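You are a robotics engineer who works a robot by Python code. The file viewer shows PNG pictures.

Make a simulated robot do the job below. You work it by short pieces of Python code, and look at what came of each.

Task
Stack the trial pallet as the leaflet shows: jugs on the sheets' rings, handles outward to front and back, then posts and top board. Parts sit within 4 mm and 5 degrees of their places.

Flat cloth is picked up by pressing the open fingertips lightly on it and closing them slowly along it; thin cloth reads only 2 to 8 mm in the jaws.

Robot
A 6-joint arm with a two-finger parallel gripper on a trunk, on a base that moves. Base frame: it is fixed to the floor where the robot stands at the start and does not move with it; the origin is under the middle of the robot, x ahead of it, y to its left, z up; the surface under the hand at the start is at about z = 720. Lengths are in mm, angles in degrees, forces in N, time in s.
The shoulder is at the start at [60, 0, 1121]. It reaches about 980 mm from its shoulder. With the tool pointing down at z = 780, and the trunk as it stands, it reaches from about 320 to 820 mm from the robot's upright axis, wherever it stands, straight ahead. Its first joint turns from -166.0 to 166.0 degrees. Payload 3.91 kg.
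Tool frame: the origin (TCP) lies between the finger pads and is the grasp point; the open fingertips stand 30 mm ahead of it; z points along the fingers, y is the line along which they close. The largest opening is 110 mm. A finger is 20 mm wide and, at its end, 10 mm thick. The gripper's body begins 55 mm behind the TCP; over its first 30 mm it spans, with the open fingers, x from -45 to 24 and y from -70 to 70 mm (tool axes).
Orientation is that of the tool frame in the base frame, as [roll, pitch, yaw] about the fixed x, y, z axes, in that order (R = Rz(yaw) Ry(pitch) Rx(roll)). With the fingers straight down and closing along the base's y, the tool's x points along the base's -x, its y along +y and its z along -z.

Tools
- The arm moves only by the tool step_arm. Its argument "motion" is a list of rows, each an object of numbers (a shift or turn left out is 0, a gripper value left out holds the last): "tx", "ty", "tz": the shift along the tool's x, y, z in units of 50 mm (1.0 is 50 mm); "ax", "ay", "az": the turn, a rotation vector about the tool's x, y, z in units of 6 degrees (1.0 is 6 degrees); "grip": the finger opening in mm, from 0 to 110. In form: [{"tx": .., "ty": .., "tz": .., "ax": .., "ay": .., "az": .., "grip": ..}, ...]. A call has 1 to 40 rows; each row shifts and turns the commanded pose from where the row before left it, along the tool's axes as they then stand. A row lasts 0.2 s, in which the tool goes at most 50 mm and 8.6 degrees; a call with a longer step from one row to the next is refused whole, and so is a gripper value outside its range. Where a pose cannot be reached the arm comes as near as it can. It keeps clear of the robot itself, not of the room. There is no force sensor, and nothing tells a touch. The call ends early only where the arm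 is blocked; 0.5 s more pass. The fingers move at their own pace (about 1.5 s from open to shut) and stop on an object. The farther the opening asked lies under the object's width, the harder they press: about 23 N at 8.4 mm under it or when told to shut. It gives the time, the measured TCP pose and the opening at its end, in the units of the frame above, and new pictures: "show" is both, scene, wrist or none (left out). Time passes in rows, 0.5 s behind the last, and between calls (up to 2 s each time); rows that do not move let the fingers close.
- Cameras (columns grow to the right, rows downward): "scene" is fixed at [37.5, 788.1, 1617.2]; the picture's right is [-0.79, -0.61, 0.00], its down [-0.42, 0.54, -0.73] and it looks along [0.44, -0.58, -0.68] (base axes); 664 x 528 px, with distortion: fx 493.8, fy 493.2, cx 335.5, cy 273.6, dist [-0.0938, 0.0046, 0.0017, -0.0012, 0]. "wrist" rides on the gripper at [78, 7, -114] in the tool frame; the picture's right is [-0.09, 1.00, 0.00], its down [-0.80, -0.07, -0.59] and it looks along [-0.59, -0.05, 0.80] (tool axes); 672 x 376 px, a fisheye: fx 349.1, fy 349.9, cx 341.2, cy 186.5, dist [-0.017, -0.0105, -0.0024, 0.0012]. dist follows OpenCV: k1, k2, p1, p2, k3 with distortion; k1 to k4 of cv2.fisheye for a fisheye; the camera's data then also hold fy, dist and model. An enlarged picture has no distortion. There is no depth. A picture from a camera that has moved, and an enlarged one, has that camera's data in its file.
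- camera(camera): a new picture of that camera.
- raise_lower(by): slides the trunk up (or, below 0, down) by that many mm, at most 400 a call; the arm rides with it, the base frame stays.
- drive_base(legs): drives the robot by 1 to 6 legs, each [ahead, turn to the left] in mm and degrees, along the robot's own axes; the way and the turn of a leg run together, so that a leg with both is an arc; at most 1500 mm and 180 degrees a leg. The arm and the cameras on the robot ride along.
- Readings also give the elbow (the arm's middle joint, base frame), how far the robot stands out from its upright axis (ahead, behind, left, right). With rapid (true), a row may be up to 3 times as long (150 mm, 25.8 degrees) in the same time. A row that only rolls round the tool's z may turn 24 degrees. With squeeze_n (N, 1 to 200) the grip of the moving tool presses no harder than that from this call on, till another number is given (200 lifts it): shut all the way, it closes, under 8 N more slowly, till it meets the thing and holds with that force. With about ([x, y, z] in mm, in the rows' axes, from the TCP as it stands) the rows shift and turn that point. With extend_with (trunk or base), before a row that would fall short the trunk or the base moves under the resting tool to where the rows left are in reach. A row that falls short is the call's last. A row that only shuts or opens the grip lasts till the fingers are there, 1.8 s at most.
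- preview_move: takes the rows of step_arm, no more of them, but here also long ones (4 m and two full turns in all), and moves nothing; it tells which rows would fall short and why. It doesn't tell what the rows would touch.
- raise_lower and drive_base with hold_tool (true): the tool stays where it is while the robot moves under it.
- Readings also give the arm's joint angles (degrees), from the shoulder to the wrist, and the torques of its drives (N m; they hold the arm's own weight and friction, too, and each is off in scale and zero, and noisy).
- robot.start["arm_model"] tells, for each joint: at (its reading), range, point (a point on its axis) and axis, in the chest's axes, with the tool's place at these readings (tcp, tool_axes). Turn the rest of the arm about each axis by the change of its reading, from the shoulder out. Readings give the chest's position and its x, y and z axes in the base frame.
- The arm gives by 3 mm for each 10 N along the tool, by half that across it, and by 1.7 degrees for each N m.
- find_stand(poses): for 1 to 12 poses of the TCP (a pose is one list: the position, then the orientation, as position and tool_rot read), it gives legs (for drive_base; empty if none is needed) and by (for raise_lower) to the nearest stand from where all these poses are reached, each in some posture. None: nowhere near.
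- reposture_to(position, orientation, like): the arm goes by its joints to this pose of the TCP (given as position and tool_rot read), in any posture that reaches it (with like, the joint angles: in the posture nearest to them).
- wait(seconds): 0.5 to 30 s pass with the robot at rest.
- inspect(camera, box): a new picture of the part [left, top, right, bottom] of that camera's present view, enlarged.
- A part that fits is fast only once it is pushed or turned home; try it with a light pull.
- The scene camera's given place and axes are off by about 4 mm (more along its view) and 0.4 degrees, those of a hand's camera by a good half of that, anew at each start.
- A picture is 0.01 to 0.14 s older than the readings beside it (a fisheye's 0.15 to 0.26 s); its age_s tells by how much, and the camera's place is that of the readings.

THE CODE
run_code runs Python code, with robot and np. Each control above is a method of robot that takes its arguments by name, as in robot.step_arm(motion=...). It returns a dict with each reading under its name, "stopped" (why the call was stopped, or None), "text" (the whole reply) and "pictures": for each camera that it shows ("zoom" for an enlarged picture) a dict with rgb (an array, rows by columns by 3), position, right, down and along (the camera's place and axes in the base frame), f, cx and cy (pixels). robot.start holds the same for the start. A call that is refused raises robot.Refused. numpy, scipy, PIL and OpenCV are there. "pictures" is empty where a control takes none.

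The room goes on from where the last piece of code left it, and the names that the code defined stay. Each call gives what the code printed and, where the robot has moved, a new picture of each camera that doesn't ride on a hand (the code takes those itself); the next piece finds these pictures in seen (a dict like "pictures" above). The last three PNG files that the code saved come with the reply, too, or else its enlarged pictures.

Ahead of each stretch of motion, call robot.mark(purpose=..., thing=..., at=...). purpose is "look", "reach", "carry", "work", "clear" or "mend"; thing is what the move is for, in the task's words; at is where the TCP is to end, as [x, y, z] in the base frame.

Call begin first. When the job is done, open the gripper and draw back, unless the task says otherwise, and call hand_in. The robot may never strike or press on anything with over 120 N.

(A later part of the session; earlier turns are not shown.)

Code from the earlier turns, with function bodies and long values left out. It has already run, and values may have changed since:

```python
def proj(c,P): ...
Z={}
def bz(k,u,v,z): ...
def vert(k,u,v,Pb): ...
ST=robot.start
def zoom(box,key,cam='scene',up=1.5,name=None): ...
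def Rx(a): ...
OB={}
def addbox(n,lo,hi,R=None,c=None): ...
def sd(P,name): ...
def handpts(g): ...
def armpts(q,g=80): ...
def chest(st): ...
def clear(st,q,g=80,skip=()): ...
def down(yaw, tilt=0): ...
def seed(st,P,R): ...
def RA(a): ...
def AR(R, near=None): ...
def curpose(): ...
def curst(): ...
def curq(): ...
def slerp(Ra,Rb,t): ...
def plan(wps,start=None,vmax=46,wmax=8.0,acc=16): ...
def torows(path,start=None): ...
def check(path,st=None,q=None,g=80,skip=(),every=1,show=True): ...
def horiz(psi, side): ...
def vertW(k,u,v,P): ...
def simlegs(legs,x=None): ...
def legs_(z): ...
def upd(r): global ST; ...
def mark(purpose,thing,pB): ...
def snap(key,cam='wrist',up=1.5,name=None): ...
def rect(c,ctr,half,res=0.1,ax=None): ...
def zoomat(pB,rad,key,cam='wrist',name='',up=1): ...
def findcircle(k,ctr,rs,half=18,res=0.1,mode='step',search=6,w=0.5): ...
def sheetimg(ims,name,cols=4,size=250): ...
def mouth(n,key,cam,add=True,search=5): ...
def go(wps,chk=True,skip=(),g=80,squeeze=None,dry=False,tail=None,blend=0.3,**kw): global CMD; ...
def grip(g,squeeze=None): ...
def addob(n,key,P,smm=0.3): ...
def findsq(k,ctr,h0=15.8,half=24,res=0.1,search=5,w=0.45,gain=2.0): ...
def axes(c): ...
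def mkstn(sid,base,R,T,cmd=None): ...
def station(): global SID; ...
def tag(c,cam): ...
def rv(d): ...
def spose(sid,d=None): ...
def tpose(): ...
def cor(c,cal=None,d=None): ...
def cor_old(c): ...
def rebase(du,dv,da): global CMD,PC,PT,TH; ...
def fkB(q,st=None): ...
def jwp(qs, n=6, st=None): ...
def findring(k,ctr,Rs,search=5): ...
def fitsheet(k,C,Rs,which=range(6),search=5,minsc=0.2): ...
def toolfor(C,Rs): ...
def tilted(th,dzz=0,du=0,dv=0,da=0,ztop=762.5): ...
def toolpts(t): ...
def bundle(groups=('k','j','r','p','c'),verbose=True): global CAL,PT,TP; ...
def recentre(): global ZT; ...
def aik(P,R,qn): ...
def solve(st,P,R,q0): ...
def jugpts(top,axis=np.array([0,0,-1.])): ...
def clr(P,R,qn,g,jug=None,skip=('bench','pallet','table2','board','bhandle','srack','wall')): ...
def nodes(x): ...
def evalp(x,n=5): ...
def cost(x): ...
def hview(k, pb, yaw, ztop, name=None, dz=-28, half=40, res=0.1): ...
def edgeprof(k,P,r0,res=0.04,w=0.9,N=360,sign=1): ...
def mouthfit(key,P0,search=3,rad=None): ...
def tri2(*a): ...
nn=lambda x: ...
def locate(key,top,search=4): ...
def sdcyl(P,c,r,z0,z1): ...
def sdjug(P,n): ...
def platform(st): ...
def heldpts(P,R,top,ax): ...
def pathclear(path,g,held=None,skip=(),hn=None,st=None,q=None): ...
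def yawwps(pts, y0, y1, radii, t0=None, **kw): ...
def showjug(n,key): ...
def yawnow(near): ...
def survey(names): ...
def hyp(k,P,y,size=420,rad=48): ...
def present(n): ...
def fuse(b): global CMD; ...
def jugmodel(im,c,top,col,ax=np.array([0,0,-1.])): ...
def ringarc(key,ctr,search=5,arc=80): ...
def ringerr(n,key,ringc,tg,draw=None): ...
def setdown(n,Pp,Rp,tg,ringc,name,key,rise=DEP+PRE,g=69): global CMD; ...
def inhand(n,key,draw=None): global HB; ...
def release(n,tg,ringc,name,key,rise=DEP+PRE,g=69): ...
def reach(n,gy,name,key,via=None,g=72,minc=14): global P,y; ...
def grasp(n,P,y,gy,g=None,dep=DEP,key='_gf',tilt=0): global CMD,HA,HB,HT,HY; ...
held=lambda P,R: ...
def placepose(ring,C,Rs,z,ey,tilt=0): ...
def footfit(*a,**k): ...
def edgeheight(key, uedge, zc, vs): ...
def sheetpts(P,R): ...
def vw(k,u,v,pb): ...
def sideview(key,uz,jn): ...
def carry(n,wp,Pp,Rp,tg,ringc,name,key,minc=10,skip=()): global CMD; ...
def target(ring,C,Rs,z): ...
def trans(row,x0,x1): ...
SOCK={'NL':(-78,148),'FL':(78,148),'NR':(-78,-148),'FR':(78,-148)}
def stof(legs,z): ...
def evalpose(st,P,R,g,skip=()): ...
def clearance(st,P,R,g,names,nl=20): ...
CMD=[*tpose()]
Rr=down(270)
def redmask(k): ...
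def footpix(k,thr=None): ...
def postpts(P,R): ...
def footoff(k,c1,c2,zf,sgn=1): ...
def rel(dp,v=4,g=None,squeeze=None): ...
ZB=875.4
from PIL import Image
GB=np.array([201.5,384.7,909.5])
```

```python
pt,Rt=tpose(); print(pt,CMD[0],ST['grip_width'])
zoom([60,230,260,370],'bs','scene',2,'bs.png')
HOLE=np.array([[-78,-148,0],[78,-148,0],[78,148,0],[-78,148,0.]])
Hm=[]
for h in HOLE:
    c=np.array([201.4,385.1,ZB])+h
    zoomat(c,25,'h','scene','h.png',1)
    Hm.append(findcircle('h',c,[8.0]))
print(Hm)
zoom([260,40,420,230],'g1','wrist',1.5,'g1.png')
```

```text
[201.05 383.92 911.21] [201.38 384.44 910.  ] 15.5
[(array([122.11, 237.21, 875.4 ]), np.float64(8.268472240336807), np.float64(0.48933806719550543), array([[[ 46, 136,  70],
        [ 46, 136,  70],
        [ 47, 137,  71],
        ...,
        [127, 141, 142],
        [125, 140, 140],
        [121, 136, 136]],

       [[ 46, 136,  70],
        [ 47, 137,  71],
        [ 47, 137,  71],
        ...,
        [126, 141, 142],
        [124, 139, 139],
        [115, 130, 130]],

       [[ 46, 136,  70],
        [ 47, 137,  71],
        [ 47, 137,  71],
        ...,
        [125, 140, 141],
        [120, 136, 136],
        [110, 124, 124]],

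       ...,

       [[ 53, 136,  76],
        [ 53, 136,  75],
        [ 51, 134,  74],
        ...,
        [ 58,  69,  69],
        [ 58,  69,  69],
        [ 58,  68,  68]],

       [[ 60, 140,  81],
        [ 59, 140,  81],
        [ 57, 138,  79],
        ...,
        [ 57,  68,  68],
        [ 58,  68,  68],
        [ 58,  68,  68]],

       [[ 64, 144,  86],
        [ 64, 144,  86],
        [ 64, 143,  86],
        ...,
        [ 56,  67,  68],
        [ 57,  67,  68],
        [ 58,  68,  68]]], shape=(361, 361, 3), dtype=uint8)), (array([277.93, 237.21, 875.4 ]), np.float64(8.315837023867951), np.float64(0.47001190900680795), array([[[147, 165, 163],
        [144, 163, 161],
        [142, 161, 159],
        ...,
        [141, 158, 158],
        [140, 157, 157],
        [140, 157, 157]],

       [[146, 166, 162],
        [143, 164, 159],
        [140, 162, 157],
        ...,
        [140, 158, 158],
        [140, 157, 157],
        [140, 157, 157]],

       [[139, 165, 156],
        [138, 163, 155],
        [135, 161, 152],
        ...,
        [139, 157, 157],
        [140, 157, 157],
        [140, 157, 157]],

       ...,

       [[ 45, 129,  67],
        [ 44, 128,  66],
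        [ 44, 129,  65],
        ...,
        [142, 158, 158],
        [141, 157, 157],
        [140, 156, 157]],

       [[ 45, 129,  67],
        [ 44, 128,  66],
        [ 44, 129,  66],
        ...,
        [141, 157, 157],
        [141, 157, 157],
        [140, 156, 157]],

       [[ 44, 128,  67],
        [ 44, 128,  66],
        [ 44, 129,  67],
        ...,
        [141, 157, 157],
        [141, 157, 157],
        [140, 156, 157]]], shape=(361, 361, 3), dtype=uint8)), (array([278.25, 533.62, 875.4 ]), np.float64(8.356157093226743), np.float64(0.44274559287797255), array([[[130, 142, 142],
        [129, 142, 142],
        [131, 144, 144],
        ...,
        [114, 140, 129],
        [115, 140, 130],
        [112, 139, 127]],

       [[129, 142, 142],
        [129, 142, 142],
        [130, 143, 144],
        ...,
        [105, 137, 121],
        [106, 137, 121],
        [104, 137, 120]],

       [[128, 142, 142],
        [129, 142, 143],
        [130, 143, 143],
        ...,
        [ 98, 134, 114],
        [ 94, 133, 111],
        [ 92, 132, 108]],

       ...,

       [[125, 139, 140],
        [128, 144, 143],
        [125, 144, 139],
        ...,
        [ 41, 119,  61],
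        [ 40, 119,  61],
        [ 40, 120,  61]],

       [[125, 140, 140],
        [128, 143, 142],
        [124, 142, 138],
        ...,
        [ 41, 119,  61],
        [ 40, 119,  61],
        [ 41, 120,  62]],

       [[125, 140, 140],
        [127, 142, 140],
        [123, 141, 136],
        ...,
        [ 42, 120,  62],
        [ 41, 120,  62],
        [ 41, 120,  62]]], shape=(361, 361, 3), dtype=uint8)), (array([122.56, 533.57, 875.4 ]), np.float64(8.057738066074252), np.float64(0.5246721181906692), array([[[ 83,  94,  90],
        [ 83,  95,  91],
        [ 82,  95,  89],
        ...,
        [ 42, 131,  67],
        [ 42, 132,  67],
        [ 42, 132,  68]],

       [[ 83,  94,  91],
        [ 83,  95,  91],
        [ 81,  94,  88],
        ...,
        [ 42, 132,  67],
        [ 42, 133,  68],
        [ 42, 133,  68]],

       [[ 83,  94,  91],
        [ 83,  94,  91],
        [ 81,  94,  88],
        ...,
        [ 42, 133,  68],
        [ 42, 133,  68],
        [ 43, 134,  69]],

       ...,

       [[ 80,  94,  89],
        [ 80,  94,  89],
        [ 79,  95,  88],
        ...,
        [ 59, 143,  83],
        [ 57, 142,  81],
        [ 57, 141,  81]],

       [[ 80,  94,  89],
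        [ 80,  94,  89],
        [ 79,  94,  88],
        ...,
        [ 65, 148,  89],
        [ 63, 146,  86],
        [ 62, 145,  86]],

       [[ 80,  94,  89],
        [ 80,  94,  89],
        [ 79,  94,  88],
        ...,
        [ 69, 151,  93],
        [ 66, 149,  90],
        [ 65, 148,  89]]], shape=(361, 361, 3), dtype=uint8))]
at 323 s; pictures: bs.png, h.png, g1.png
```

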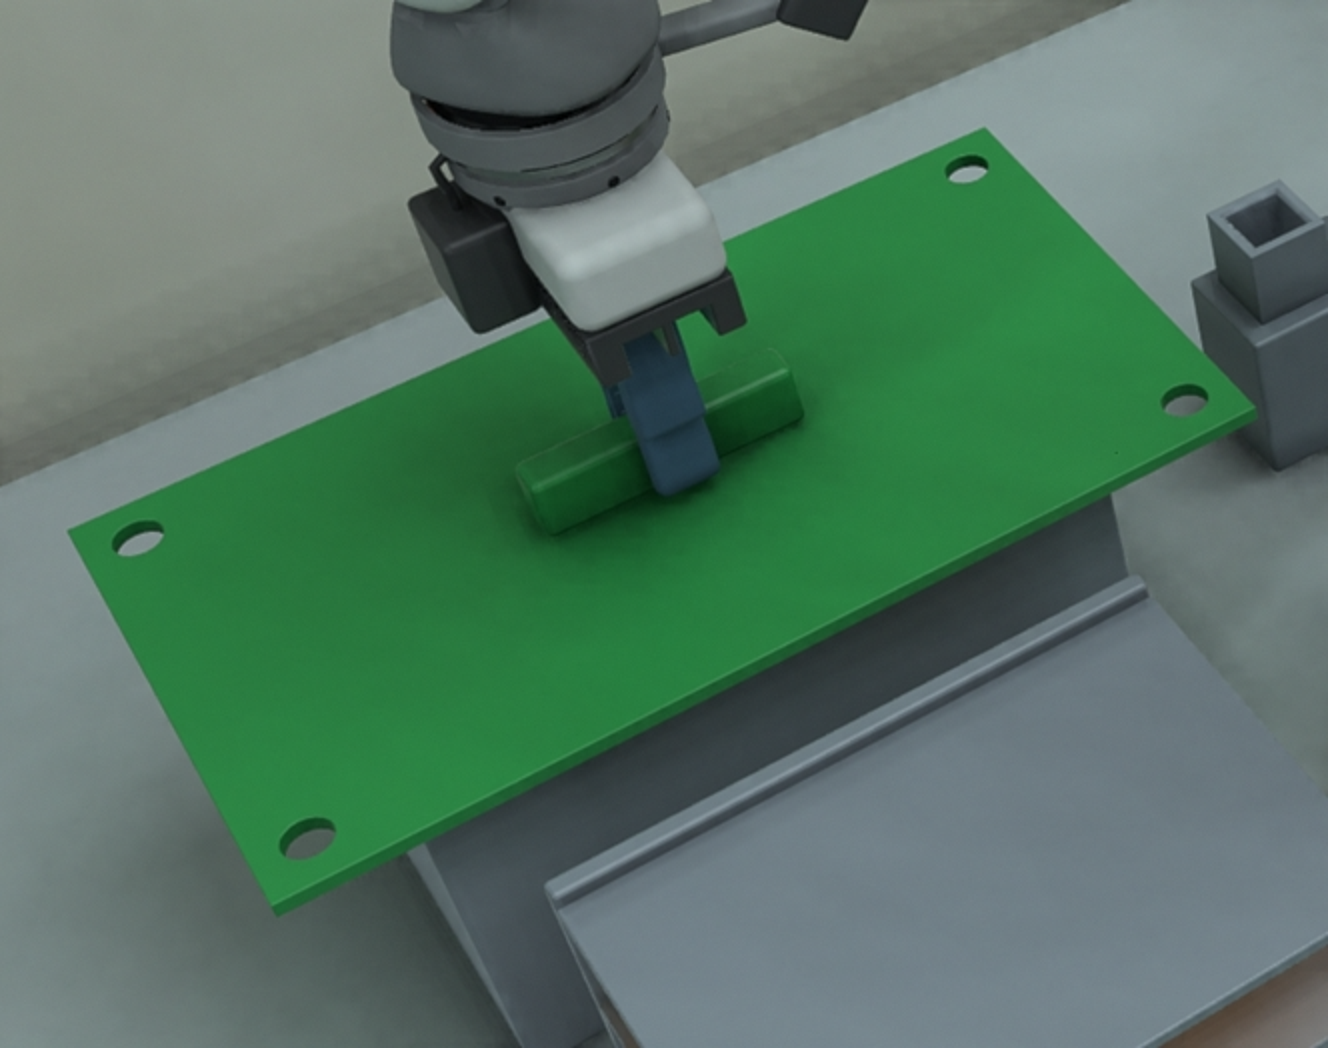

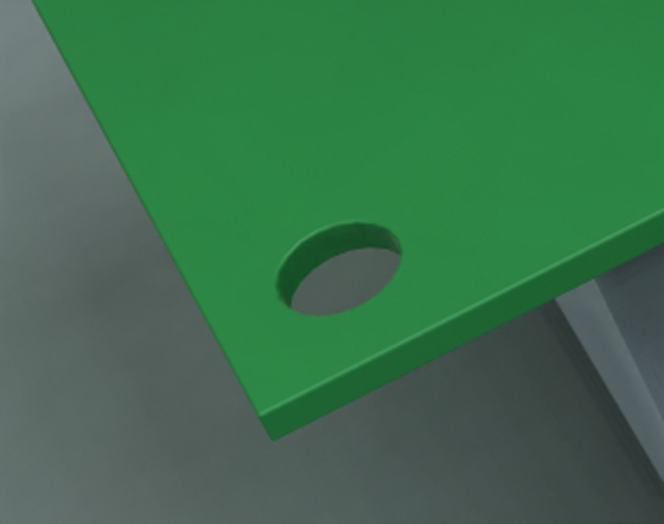

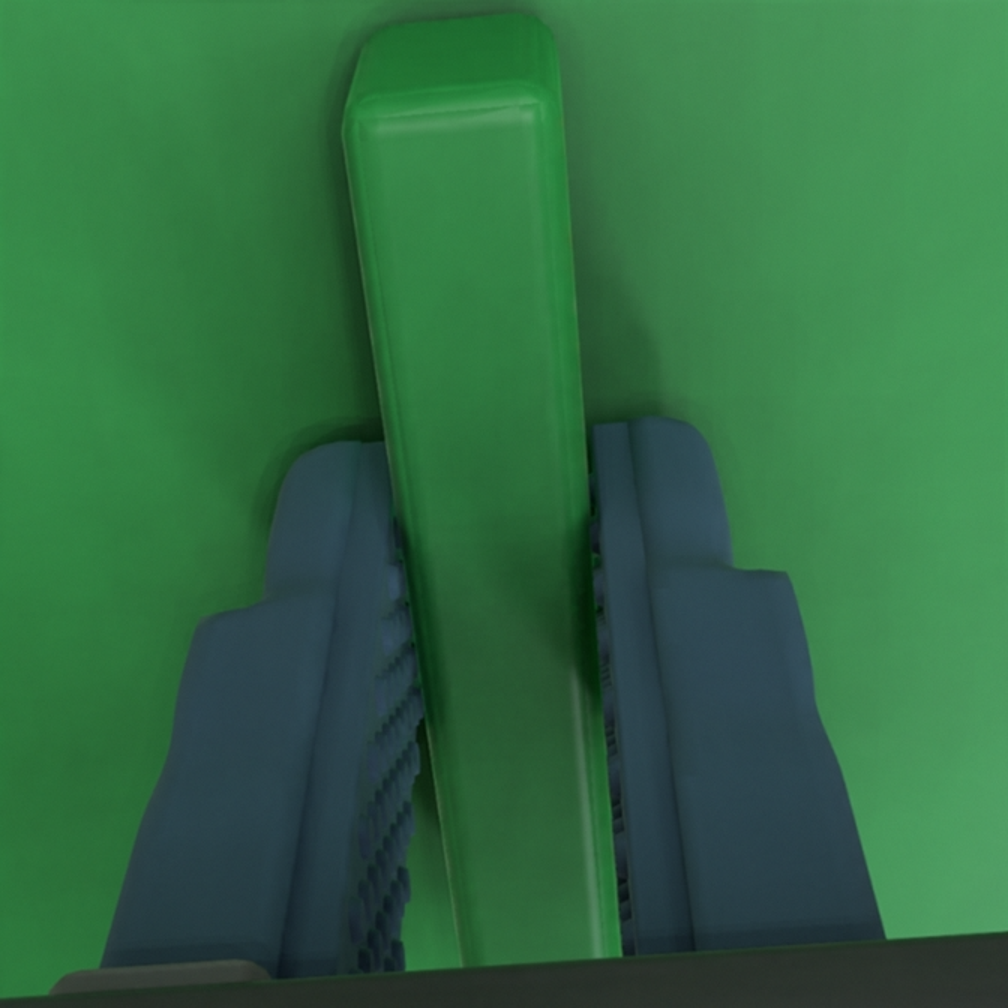

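```python
pt,Rt=tpose()
BO=Rt.T@(np.array([200.8,385.1,ZB])-pt); BR=Rt.T.copy()
print(BO)
def boardpts(P,R):
    g=np.array([[u,v,-2.5] for u in np.linspace(-96,96,17) for v in np.linspace(-165,165,34)])
    w=(R@BR@g.T).T+P+R@BO
    return np.c_[w,np.full(len(w),2.5)]
for k in ['board','bhandle']: OB.pop(k,None)
Rb=BR.T
Hb=np.array([-0.2,0.2,1132.5+12+5])-Rb@BO
W=[dict(p=CMD[0]+[0,0,30],R=Rr,v=14),dict(p=np.array([185,360,1205.]),R=Rb,r=45),dict(p=Hb+[12,24,12],R=Rb,r=15,v=40),dict(p=Hb,R=Rb,v=14)]
path=plan(W,start=tuple(CMD))
o=pathclear(path,16,boardpts)
for p in path: print(np.round(p[0]))
print(robot.preview_move(motion=torows(path))['text'])
```

```text
[-1.14  0.33 35.81]
rows 21 ikerr 0.0 qmin [ 51. -13.  65.  -0.  55. -94.] qmax [ 90.  44. 116.   0.  88. -55.] 
 clear 10:bstand 24:bstand 40 58 54 49 44 40 33 30 29:PFL 28:PFL 28:PFL 27:PFL 26:PFL 25:PFL 24:PFL 24:PNL 21:PNR 16:PNR 12:PNR
[201. 384. 921.]
[201. 384. 935.]
[201. 383. 951.]
[199. 381. 980.]
[ 196.  377. 1023.]
[ 193.  373. 1069.]
[ 191.  368. 1115.]
[ 188.  364. 1161.]
[ 178.  346. 1198.]
[ 160.  312. 1204.]
[ 142.  276. 1203.]
[ 124.  241. 1202.]
[ 105.  205. 1201.]
[  87.  169. 1201.]
[  69.  134. 1200.]
[  51.   98. 1199.]
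[  32.   63. 1198.]
[  18.   34. 1198.]
[  10.   19. 1195.]
[   4.    7. 1189.]
[   0.   -1. 1185.]
every row is in reach
at 323 s; pictures: scene
```

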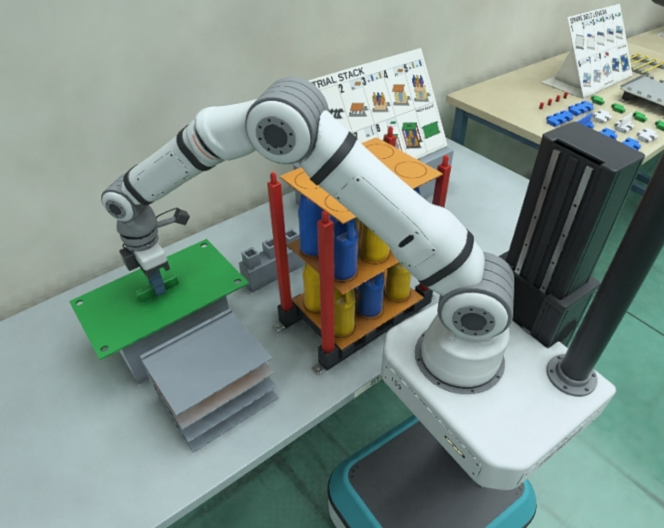

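```python
mark('carry','top board',np.array([0,0,1115.3+35.8]))
r=go([dict(p=CMD[0]+[0,0,32],R=Rr,v=14)],chk=False); fuse(.3)
print(ST['joint torques'])
```

```text
t 323.7 stopped None pB [200.35 383.38 943.3 ] ang [-90.07   0.1   -0.  ] grip 15.4 q [ 50.5  41.8  80.6  -0.1  57.4 -54.7]
  read-cmd [-1.03 -1.06  1.3 ] [-0.   -0.1  -0.07]
[0.12, -24.05, 0.43, -9.14, -0.02, 0.05, 0.0]
at 324 s; pictures: scene
```

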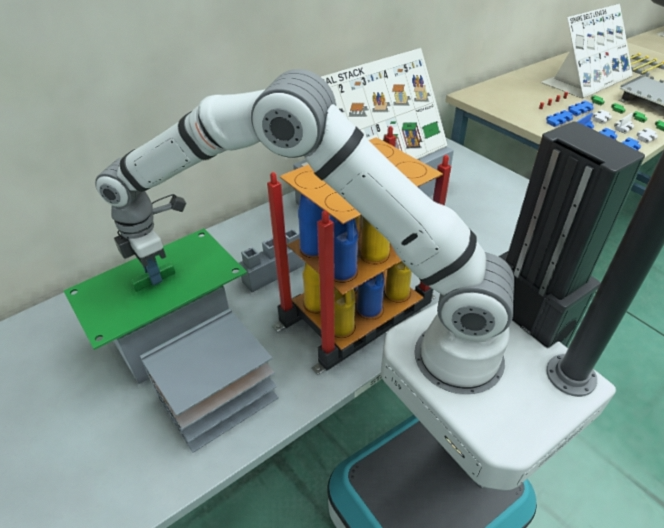

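```python
pt,Rt=tpose(); print(pt,CMD[0])
zoom([60,220,260,360],'bs','scene',2,'bs.png')
zoom([260,40,420,230],'g1','wrist',1.5,'g1.png')
Cb=pt+Rt@BO; Rbb=Rt@BR
c=cor(Z['bs'])
for h in [[-96,-165,0],[96,-165,0],[96,165,0],[-96,165,0]]:
    print(np.round(proj(c,Cb+Rbb@np.array(h,float)),1))
```

```text
[200.6  384.38 942.97] [201.15 384.42 942.29]
[[2921.5 1100.8]]
[[2300.1  764. ]]
[[1559.3 1622.5]]
[[2264.2 2172.7]]
at 324 s; pictures: bs.png, g1.png
```

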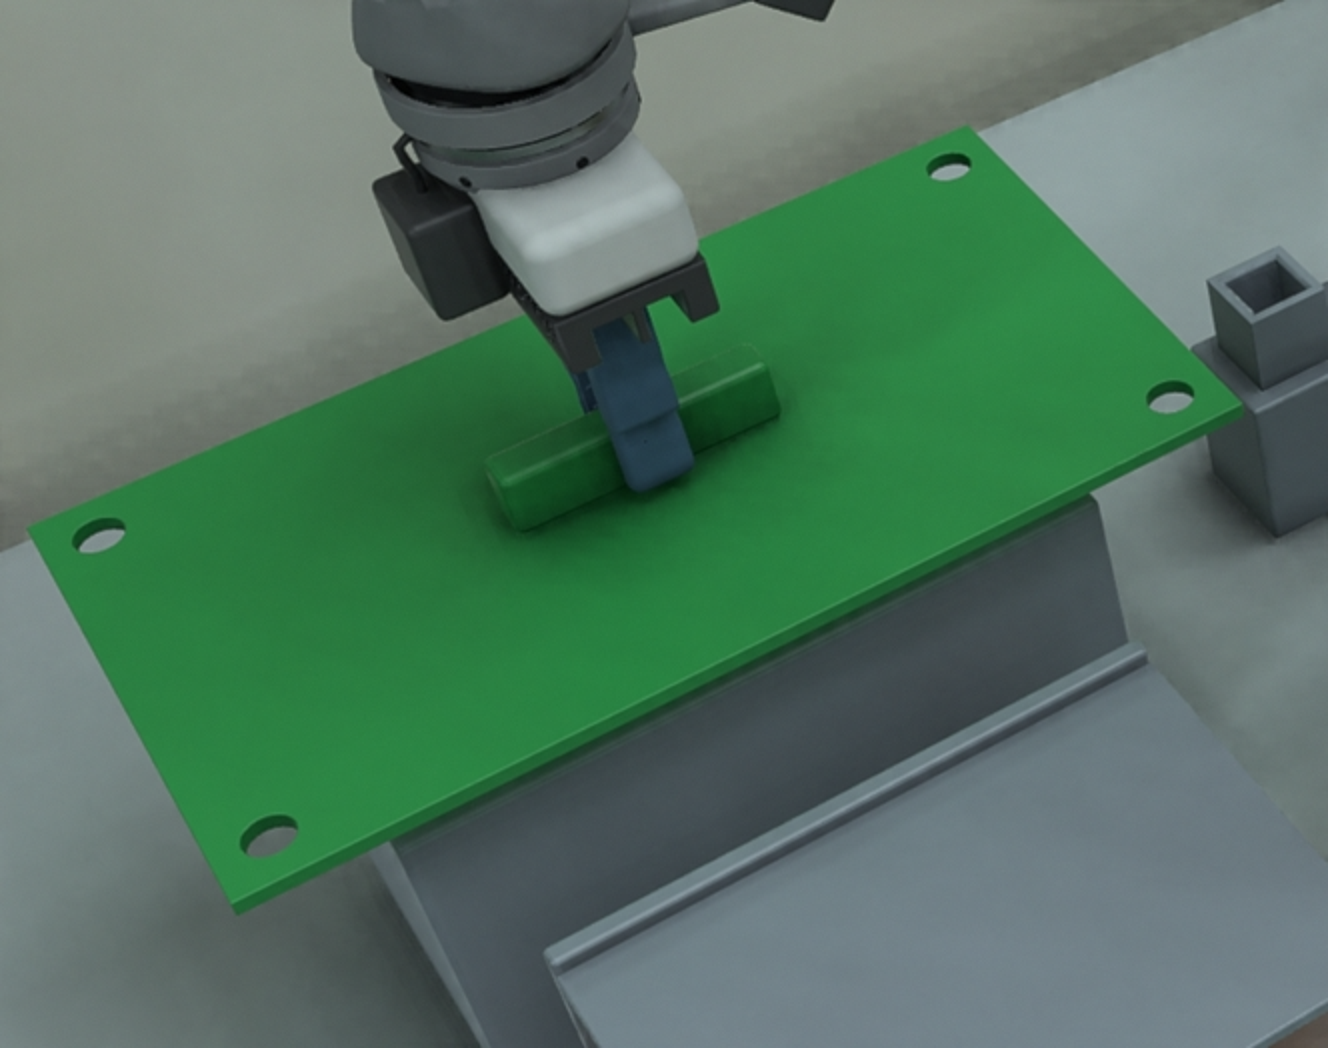

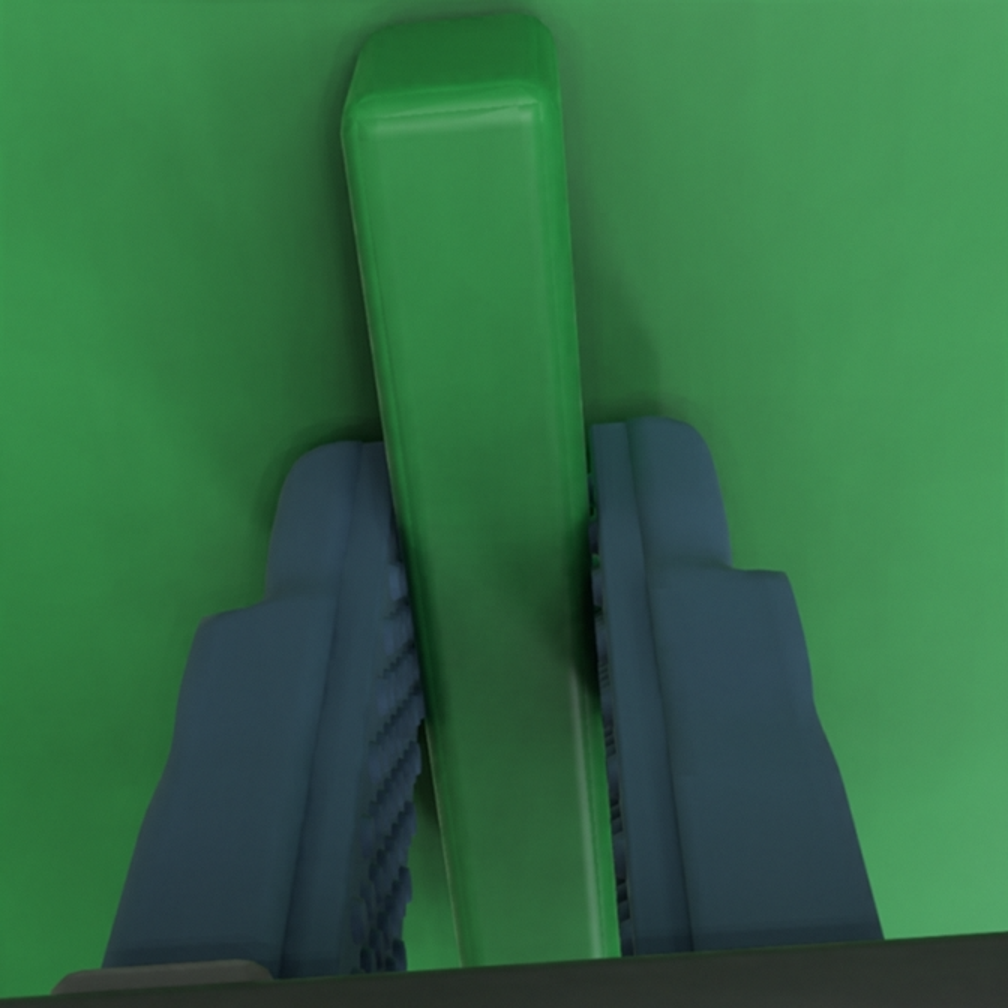

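```python
print([bz('bs',u,v,Cb[2]) for u,v in [(1170,397),(948,167),(99,536),(269,836)]],Cb)
Hb=np.array([-0.2,0.2,1132.5+9+5])-Rb@BO
W=[dict(p=np.array([188,365,1205.]),R=Rb,r=45),dict(p=Hb+[10,20,14],R=Rb,r=15,v=42),dict(p=Hb,R=Rb,v=12)]
path=plan(W,start=tuple(CMD))
o=pathclear(path,16,boardpts)
r=go(W,chk=False); fuse(.3)
```

```text
[array([123.  , 237.14, 907.16]), array([279.25, 237.5 , 907.16]), array([278.77, 534.03, 907.16]), array([123.03, 533.92, 907.16])] [200.32 385.52 907.16]
rows 19 ikerr 0.0 qmin [ 51. -13.  64.  -0.  59. -94.] qmax [ 90.  41. 117.   0.  88. -55.] 
 clear 43 59 55 52 48 44 36 30 29:PFL 28:PFL 27:PFL 26:PFL 25:PFL 24:PFL 23:PNL 23:PNL 19:PNR 13:PNR 8:PNR
t 327.8 stopped None pB [   0.3    -3.97 1182.  ] ang [-90.17   0.2    0.1 ] grip 15.4 q [ 90.5 -13.1 117.2   0.1  75.8 -94.8]
  read-cmd [ 0.25 -2.99 -0.31] [ 0.03 -0.07 -0.09]
at 328 s; pictures: scene
```

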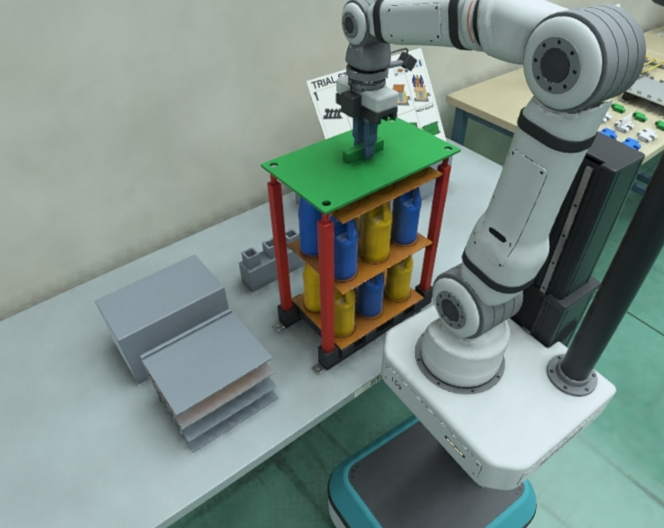

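```python
pt,Rt=tpose(); print(pt,CMD[0]); Cb=pt+Rt@BO; Rbb=Rt@BR; print(Cb); print(np.round(Rbb,4))
def fourviews(z,rad=40,name='four.png'):
    ims=[]
    for k,(u,v) in SOCK.items():
        zoomat(np.array([u,v,z]),rad,'h'+k,'scene','h.png',1)
        ims.append(Z['h'+k]['rgb'])
    Image.fromarray(np.vstack([np.hstack(ims[:2]),np.hstack(ims[2:])])).save(name)
zoom([260,40,420,230],'g1','wrist',1.5,'g1.png')
fourviews(1135.)
```

```text
[   0.54   -4.19 1181.52] [   0.2    -1.94 1182.07]
[   0.34   -3.   1145.71]
[[ 1.  0. -0.]
 [-0.  1. -0.]
 [ 0.  0.  1.]]
at 328 s; pictures: g1.png, h.png, four.png
```

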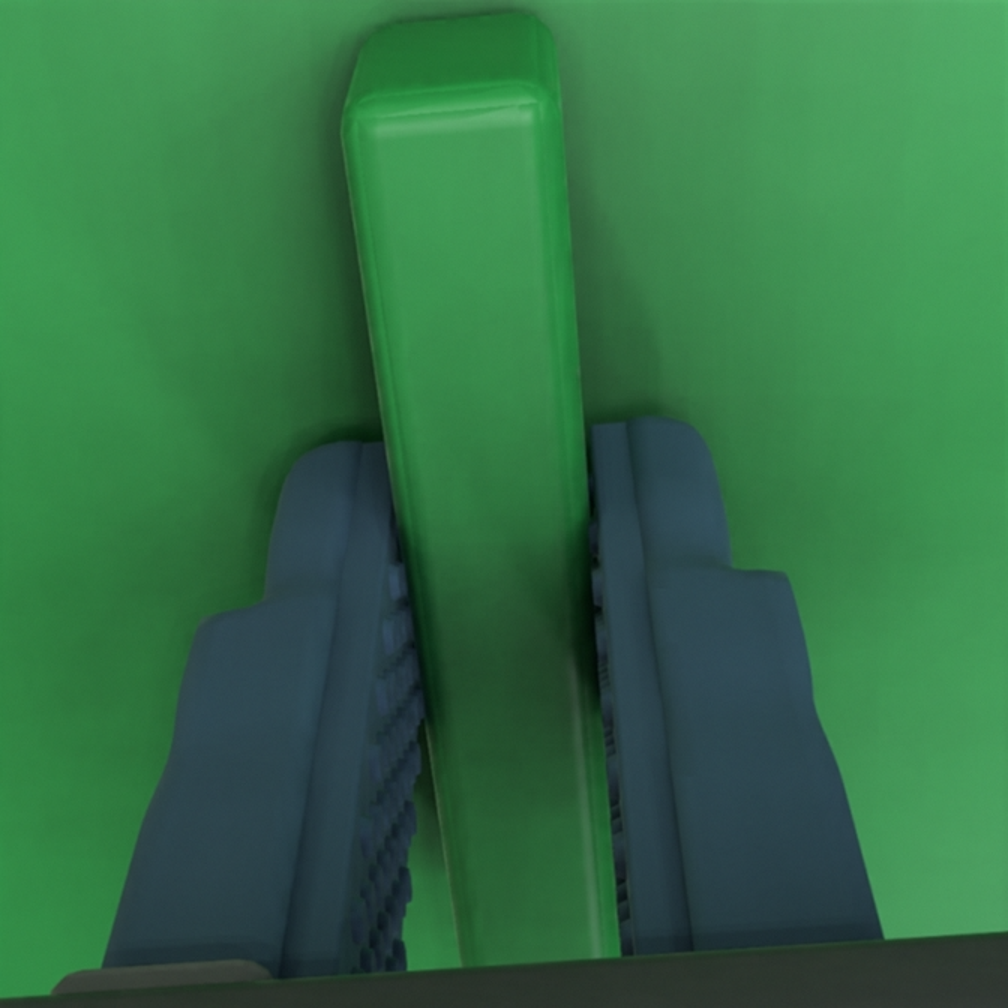

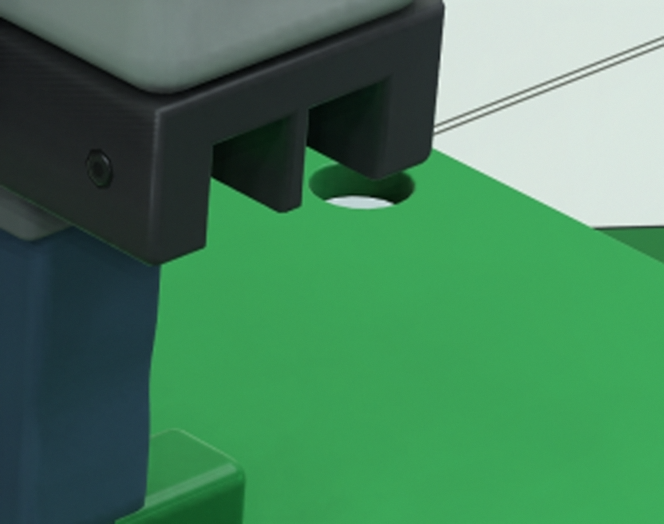

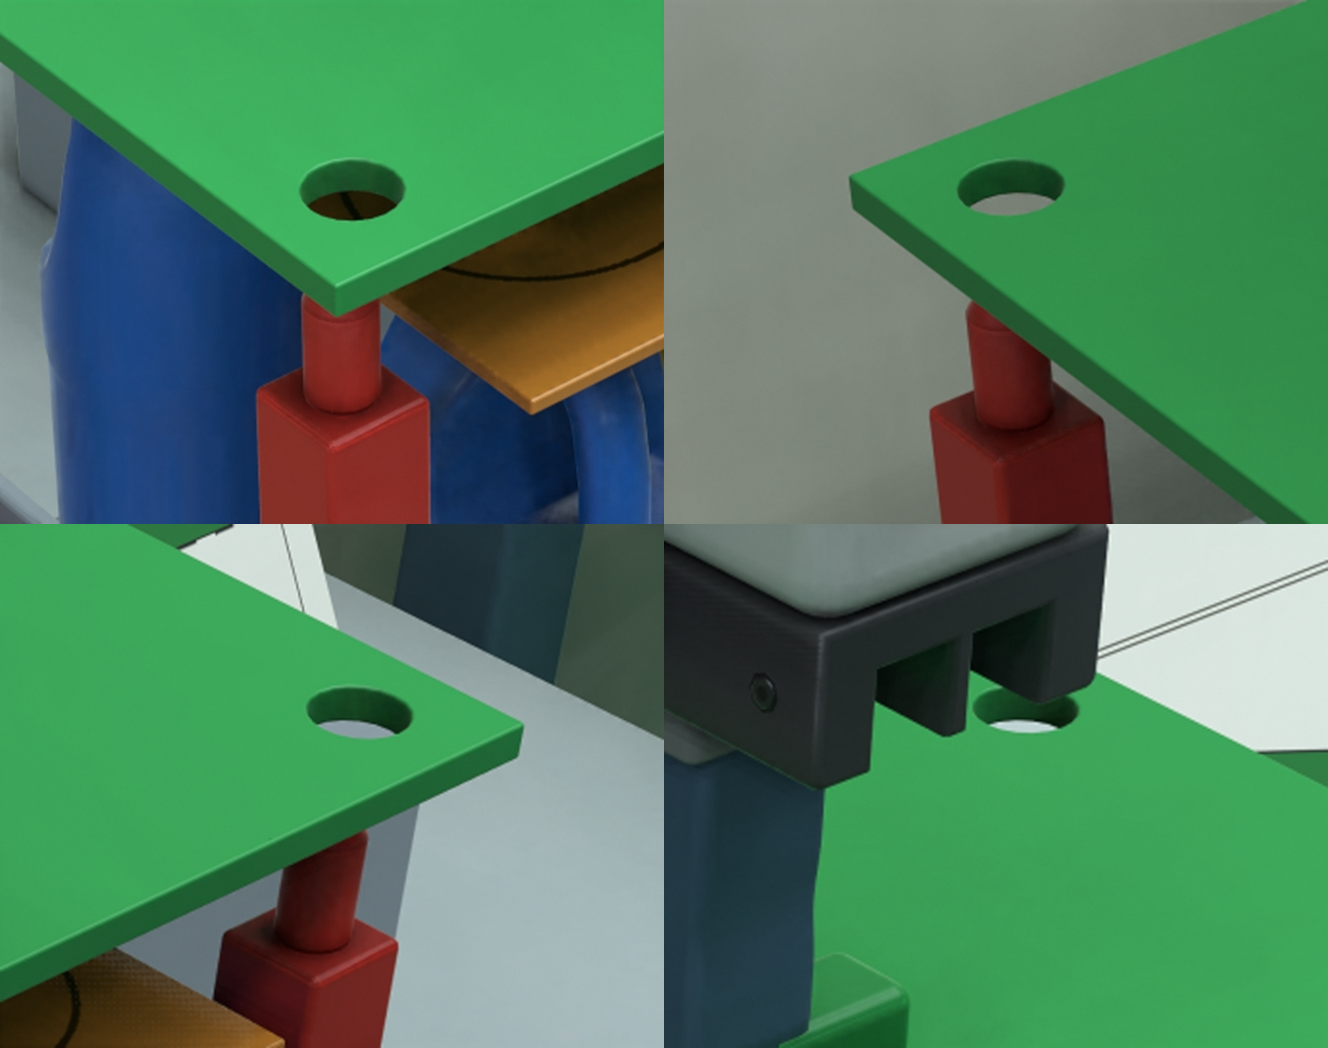

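```python
hp={'NL':(352.3,189.5),'FL':(1011-664,187.5),'NR':(359.5,712.3-524),'FR':(1025.5-664,710-524)}
for dz_ in [-1,0,1]:
    print(dz_,[np.round(bz('h'+k,*hp[k],Cb[2]+dz_)[:2]-np.array(SOCK[k]),2) for k in hp])
```

```text
-1 [array([ 3.39, -5.38]), array([ 4.21, -5.29]), array([ 2.93, -6.83]), array([ 3.39, -6.42])]
0 [array([ 2.25, -4.52]), array([ 2.74, -4.43]), array([ 1.79, -5.33]), array([ 1.92, -4.92])]
1 [array([ 1.11, -3.66]), array([ 1.26, -3.56]), array([ 0.65, -3.83]), array([ 0.45, -3.42])]
at 328 s; pictures: none, as the robot has not moved
```

```python
rel([-0.6,2.2,-7.5],v=5)
pt,Rt=tpose(); Cb=pt+Rt@BO; print(Cb)
fourviews(1130.)
```

```text
t 328.6 stopped None pB [  -0.29   -1.54 1172.8 ] ang [-90.07   0.1   -0.  ] grip 15.4 q [ 89.9 -13.  118.1   0.1  74.7 -94.2]
  read-cmd [ 0.12 -1.8  -1.77] [-0.08  0.05  0.03]
   torques [-0.12, -6.45, 0.82, -9.72, 0.0, -0.09, -0.02]
[   0.62    0.18 1136.94]
at 329 s; pictures: scene, h.png, four.png
```

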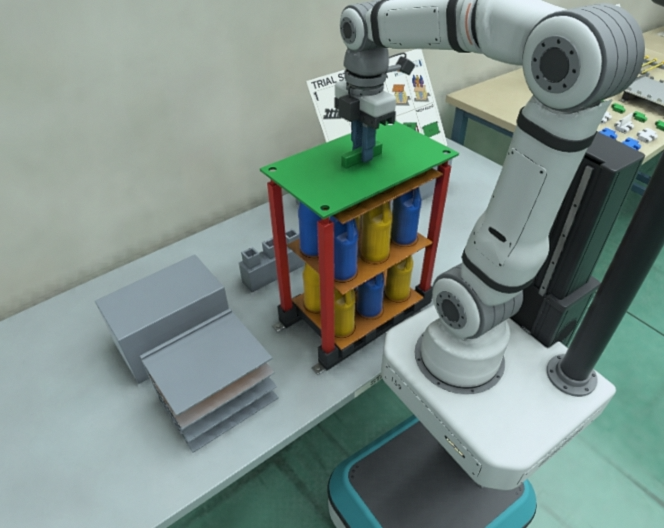

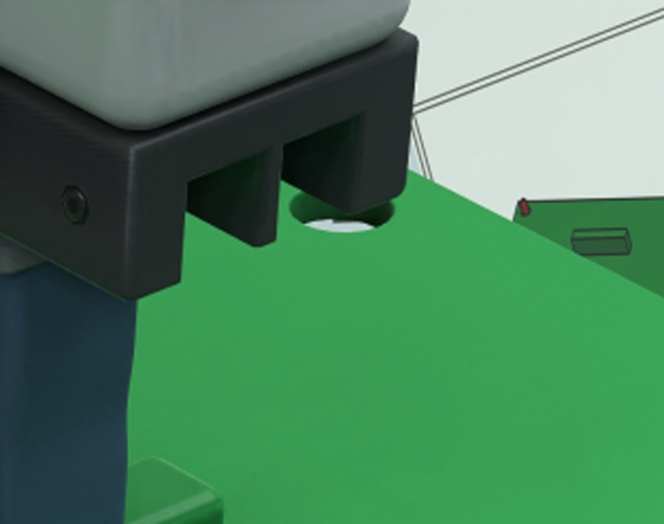

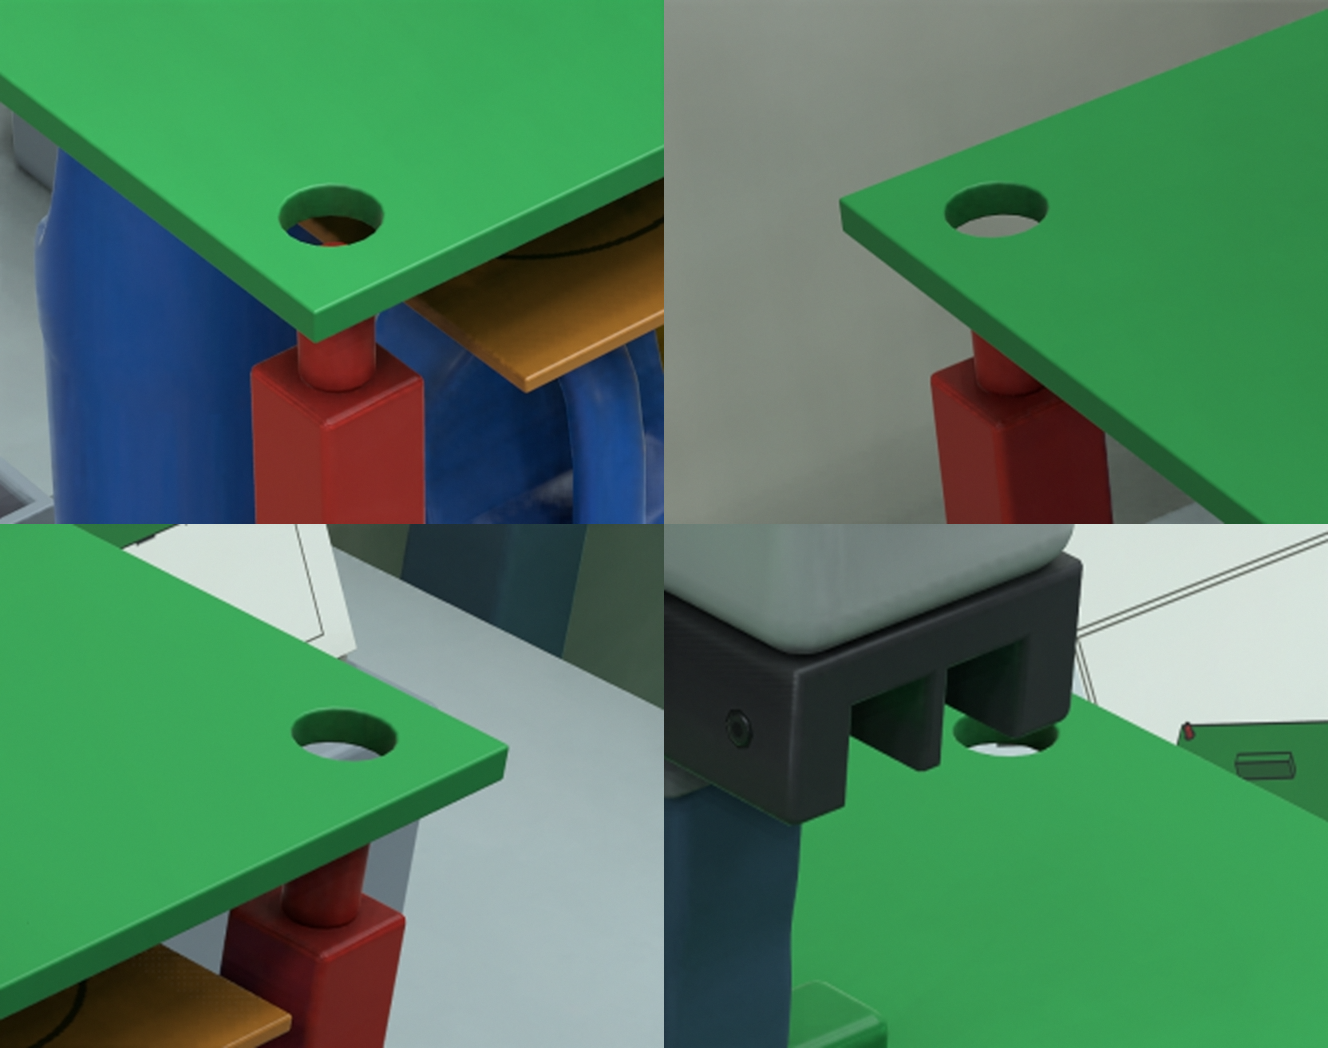

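```python
hp={'NL':(331.2,215),'FL':(996.3-664,210.5),'NR':(344.8,734.3-524),'FR':(1006-664,733.5-524)}
for dz_ in [0,1,2]:
    print(dz_,[np.round(bz('h'+k,*hp[k],Cb[2]+dz_)[:2]-np.array(SOCK[k]),2) for k in hp])
```

```text
0 [array([ 3.93, -2.65]), array([ 4.42, -1.98]), array([ 3.86, -4.8 ]), array([ 4.1 , -3.73])]
1 [array([ 2.81, -1.8 ]), array([ 2.97, -1.14]), array([ 2.75, -3.33]), array([ 2.66, -2.26])]
2 [array([ 1.69, -0.96]), array([ 1.53, -0.3 ]), array([ 1.63, -1.86]), array([ 1.21, -0.79])]
at 329 s; pictures: none, as the robot has not moved
```

```python
p0=CMD[0].copy()
r=go([dict(p=p0+[-0.4,0,-9],R=CMD[1].copy(),v=4),dict(p=p0+[-0.4,0,-25.5],R=CMD[1].copy(),v=6)],chk=False,blend=0)
print(ST['joint torques'])
pt,Rt=tpose(); Cb=pt+Rt@BO; print(Cb,CMD[0])
fourviews(1118.)
```

```text
t 330.1 stopped None pB [   0.82    1.09 1151.  ] ang [-90.17   0.1    0.1 ] grip 15.4 q [ 89.8 -12.3 121.3   0.1  70.8 -94.1]
  read-cmd [1.63 0.84 1.93] [ 0.02  0.05 -0.07]
[-0.17, -5.69, 0.5, -9.3, -0.28, 0.09, 0.02]
[   0.79    2.11 1115.06] [  -0.8     0.26 1149.07]
at 330 s; pictures: scene, h.png, four.png
```

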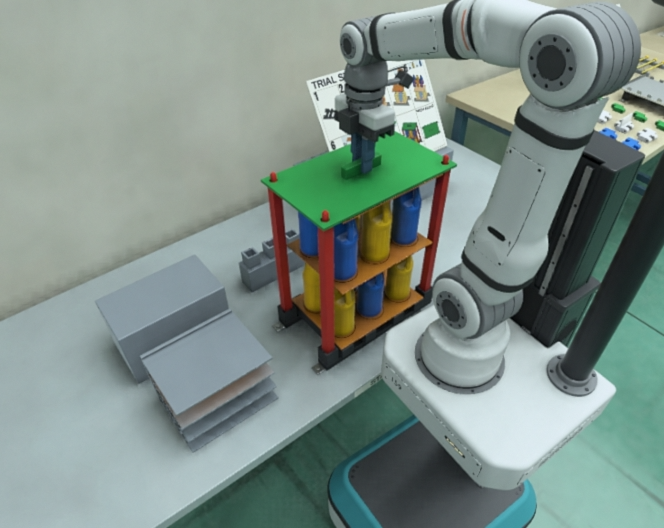

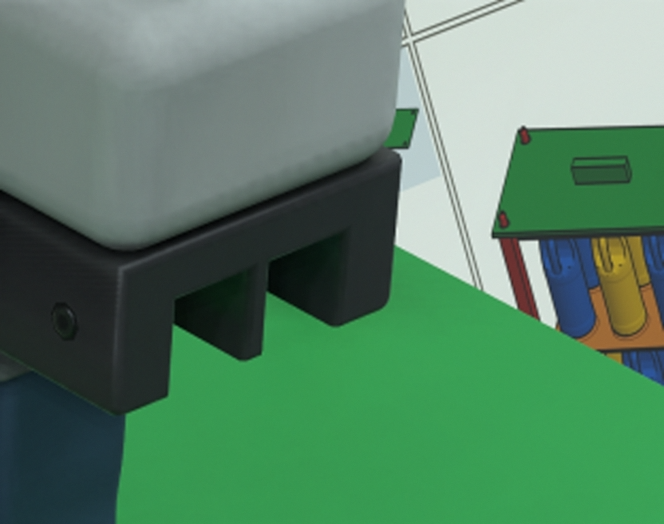

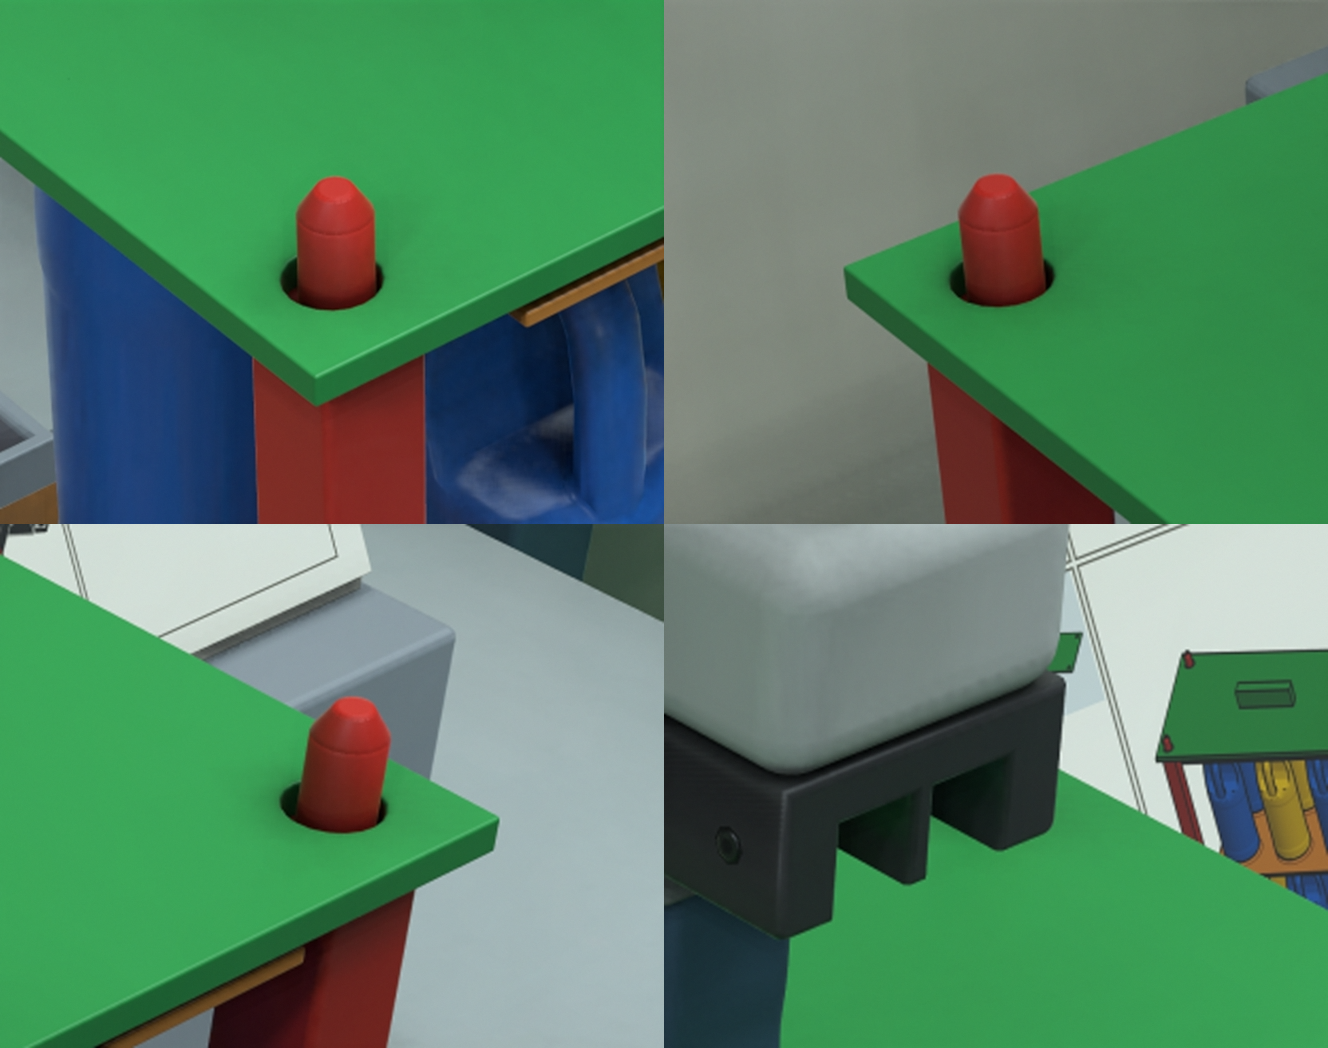

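```python
hp={'NL':(332,280),'FL':(1002-664,279),'NR':(333.5,806-524)}
for z in [1115,1116,1117]:
    print(z,[np.round(bz('h'+k,*hp[k],z)[:2]-np.array(SOCK[k]),2) for k in hp])
tp2={'NL':(335,188),'FL':(995-664,185),'NR':(352,707-524)}
for k in tp2: print(k,bz('h'+k,*tp2[k],1132.3))
# sheet corner against board's lower edge
print('sheet corner NL',vert('hNL',526,316,np.array([-94.5,123.5,1107])),'board lower corner',vert('hNL',316,406,np.array([-95.5,165.5,1110])),'upper',vert('hNL',316,374,np.array([-95.5,165.5,1110])))
```

```text
1115 [array([ 1.35, -0.31]), array([ 1.76, -0.11]), array([ 1.18, -1.02])]
1116 [array([0.28, 0.5 ]), array([0.38, 0.69]), array([0.11, 0.38])]
1117 [array([-0.78,  1.3 ]), array([-1. ,  1.5]), array([-0.95,  1.78])]
NL [ -77.07  147.06 1132.3 ]
FL [  78.11  148.38 1132.3 ]
NR [ -77.79 -148.15 1132.3 ]
sheet corner NL [ -94.43  123.59 1107.1 ] board lower corner [ -95.53  165.45 1110.77] upper [ -95.61  165.36 1116.86]
at 330 s; pictures: none, as the robot has not moved
```

```python
mark('work','top board',np.array([0,0,1150.5]))
rel([0,0,-3.5],v=4)
pt,Rt=tpose(); print(pt)
fourviews(1118.)
```

```text
t 330.7 stopped None pB [   0.73    1.07 1151.  ] ang [-90.07   0.1    0.1 ] grip 15.4 q [ 89.8 -12.2 121.3   0.1  70.8 -94.1]
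  read-cmd [1.53 0.81 5.43] [0.02 0.05 0.03]
   torques [0.0, -3.0, 0.53, -5.92, -0.09, -0.16, -0.04]
[   0.95    0.85 1150.87]
at 331 s; pictures: scene, h.png, four.png
```

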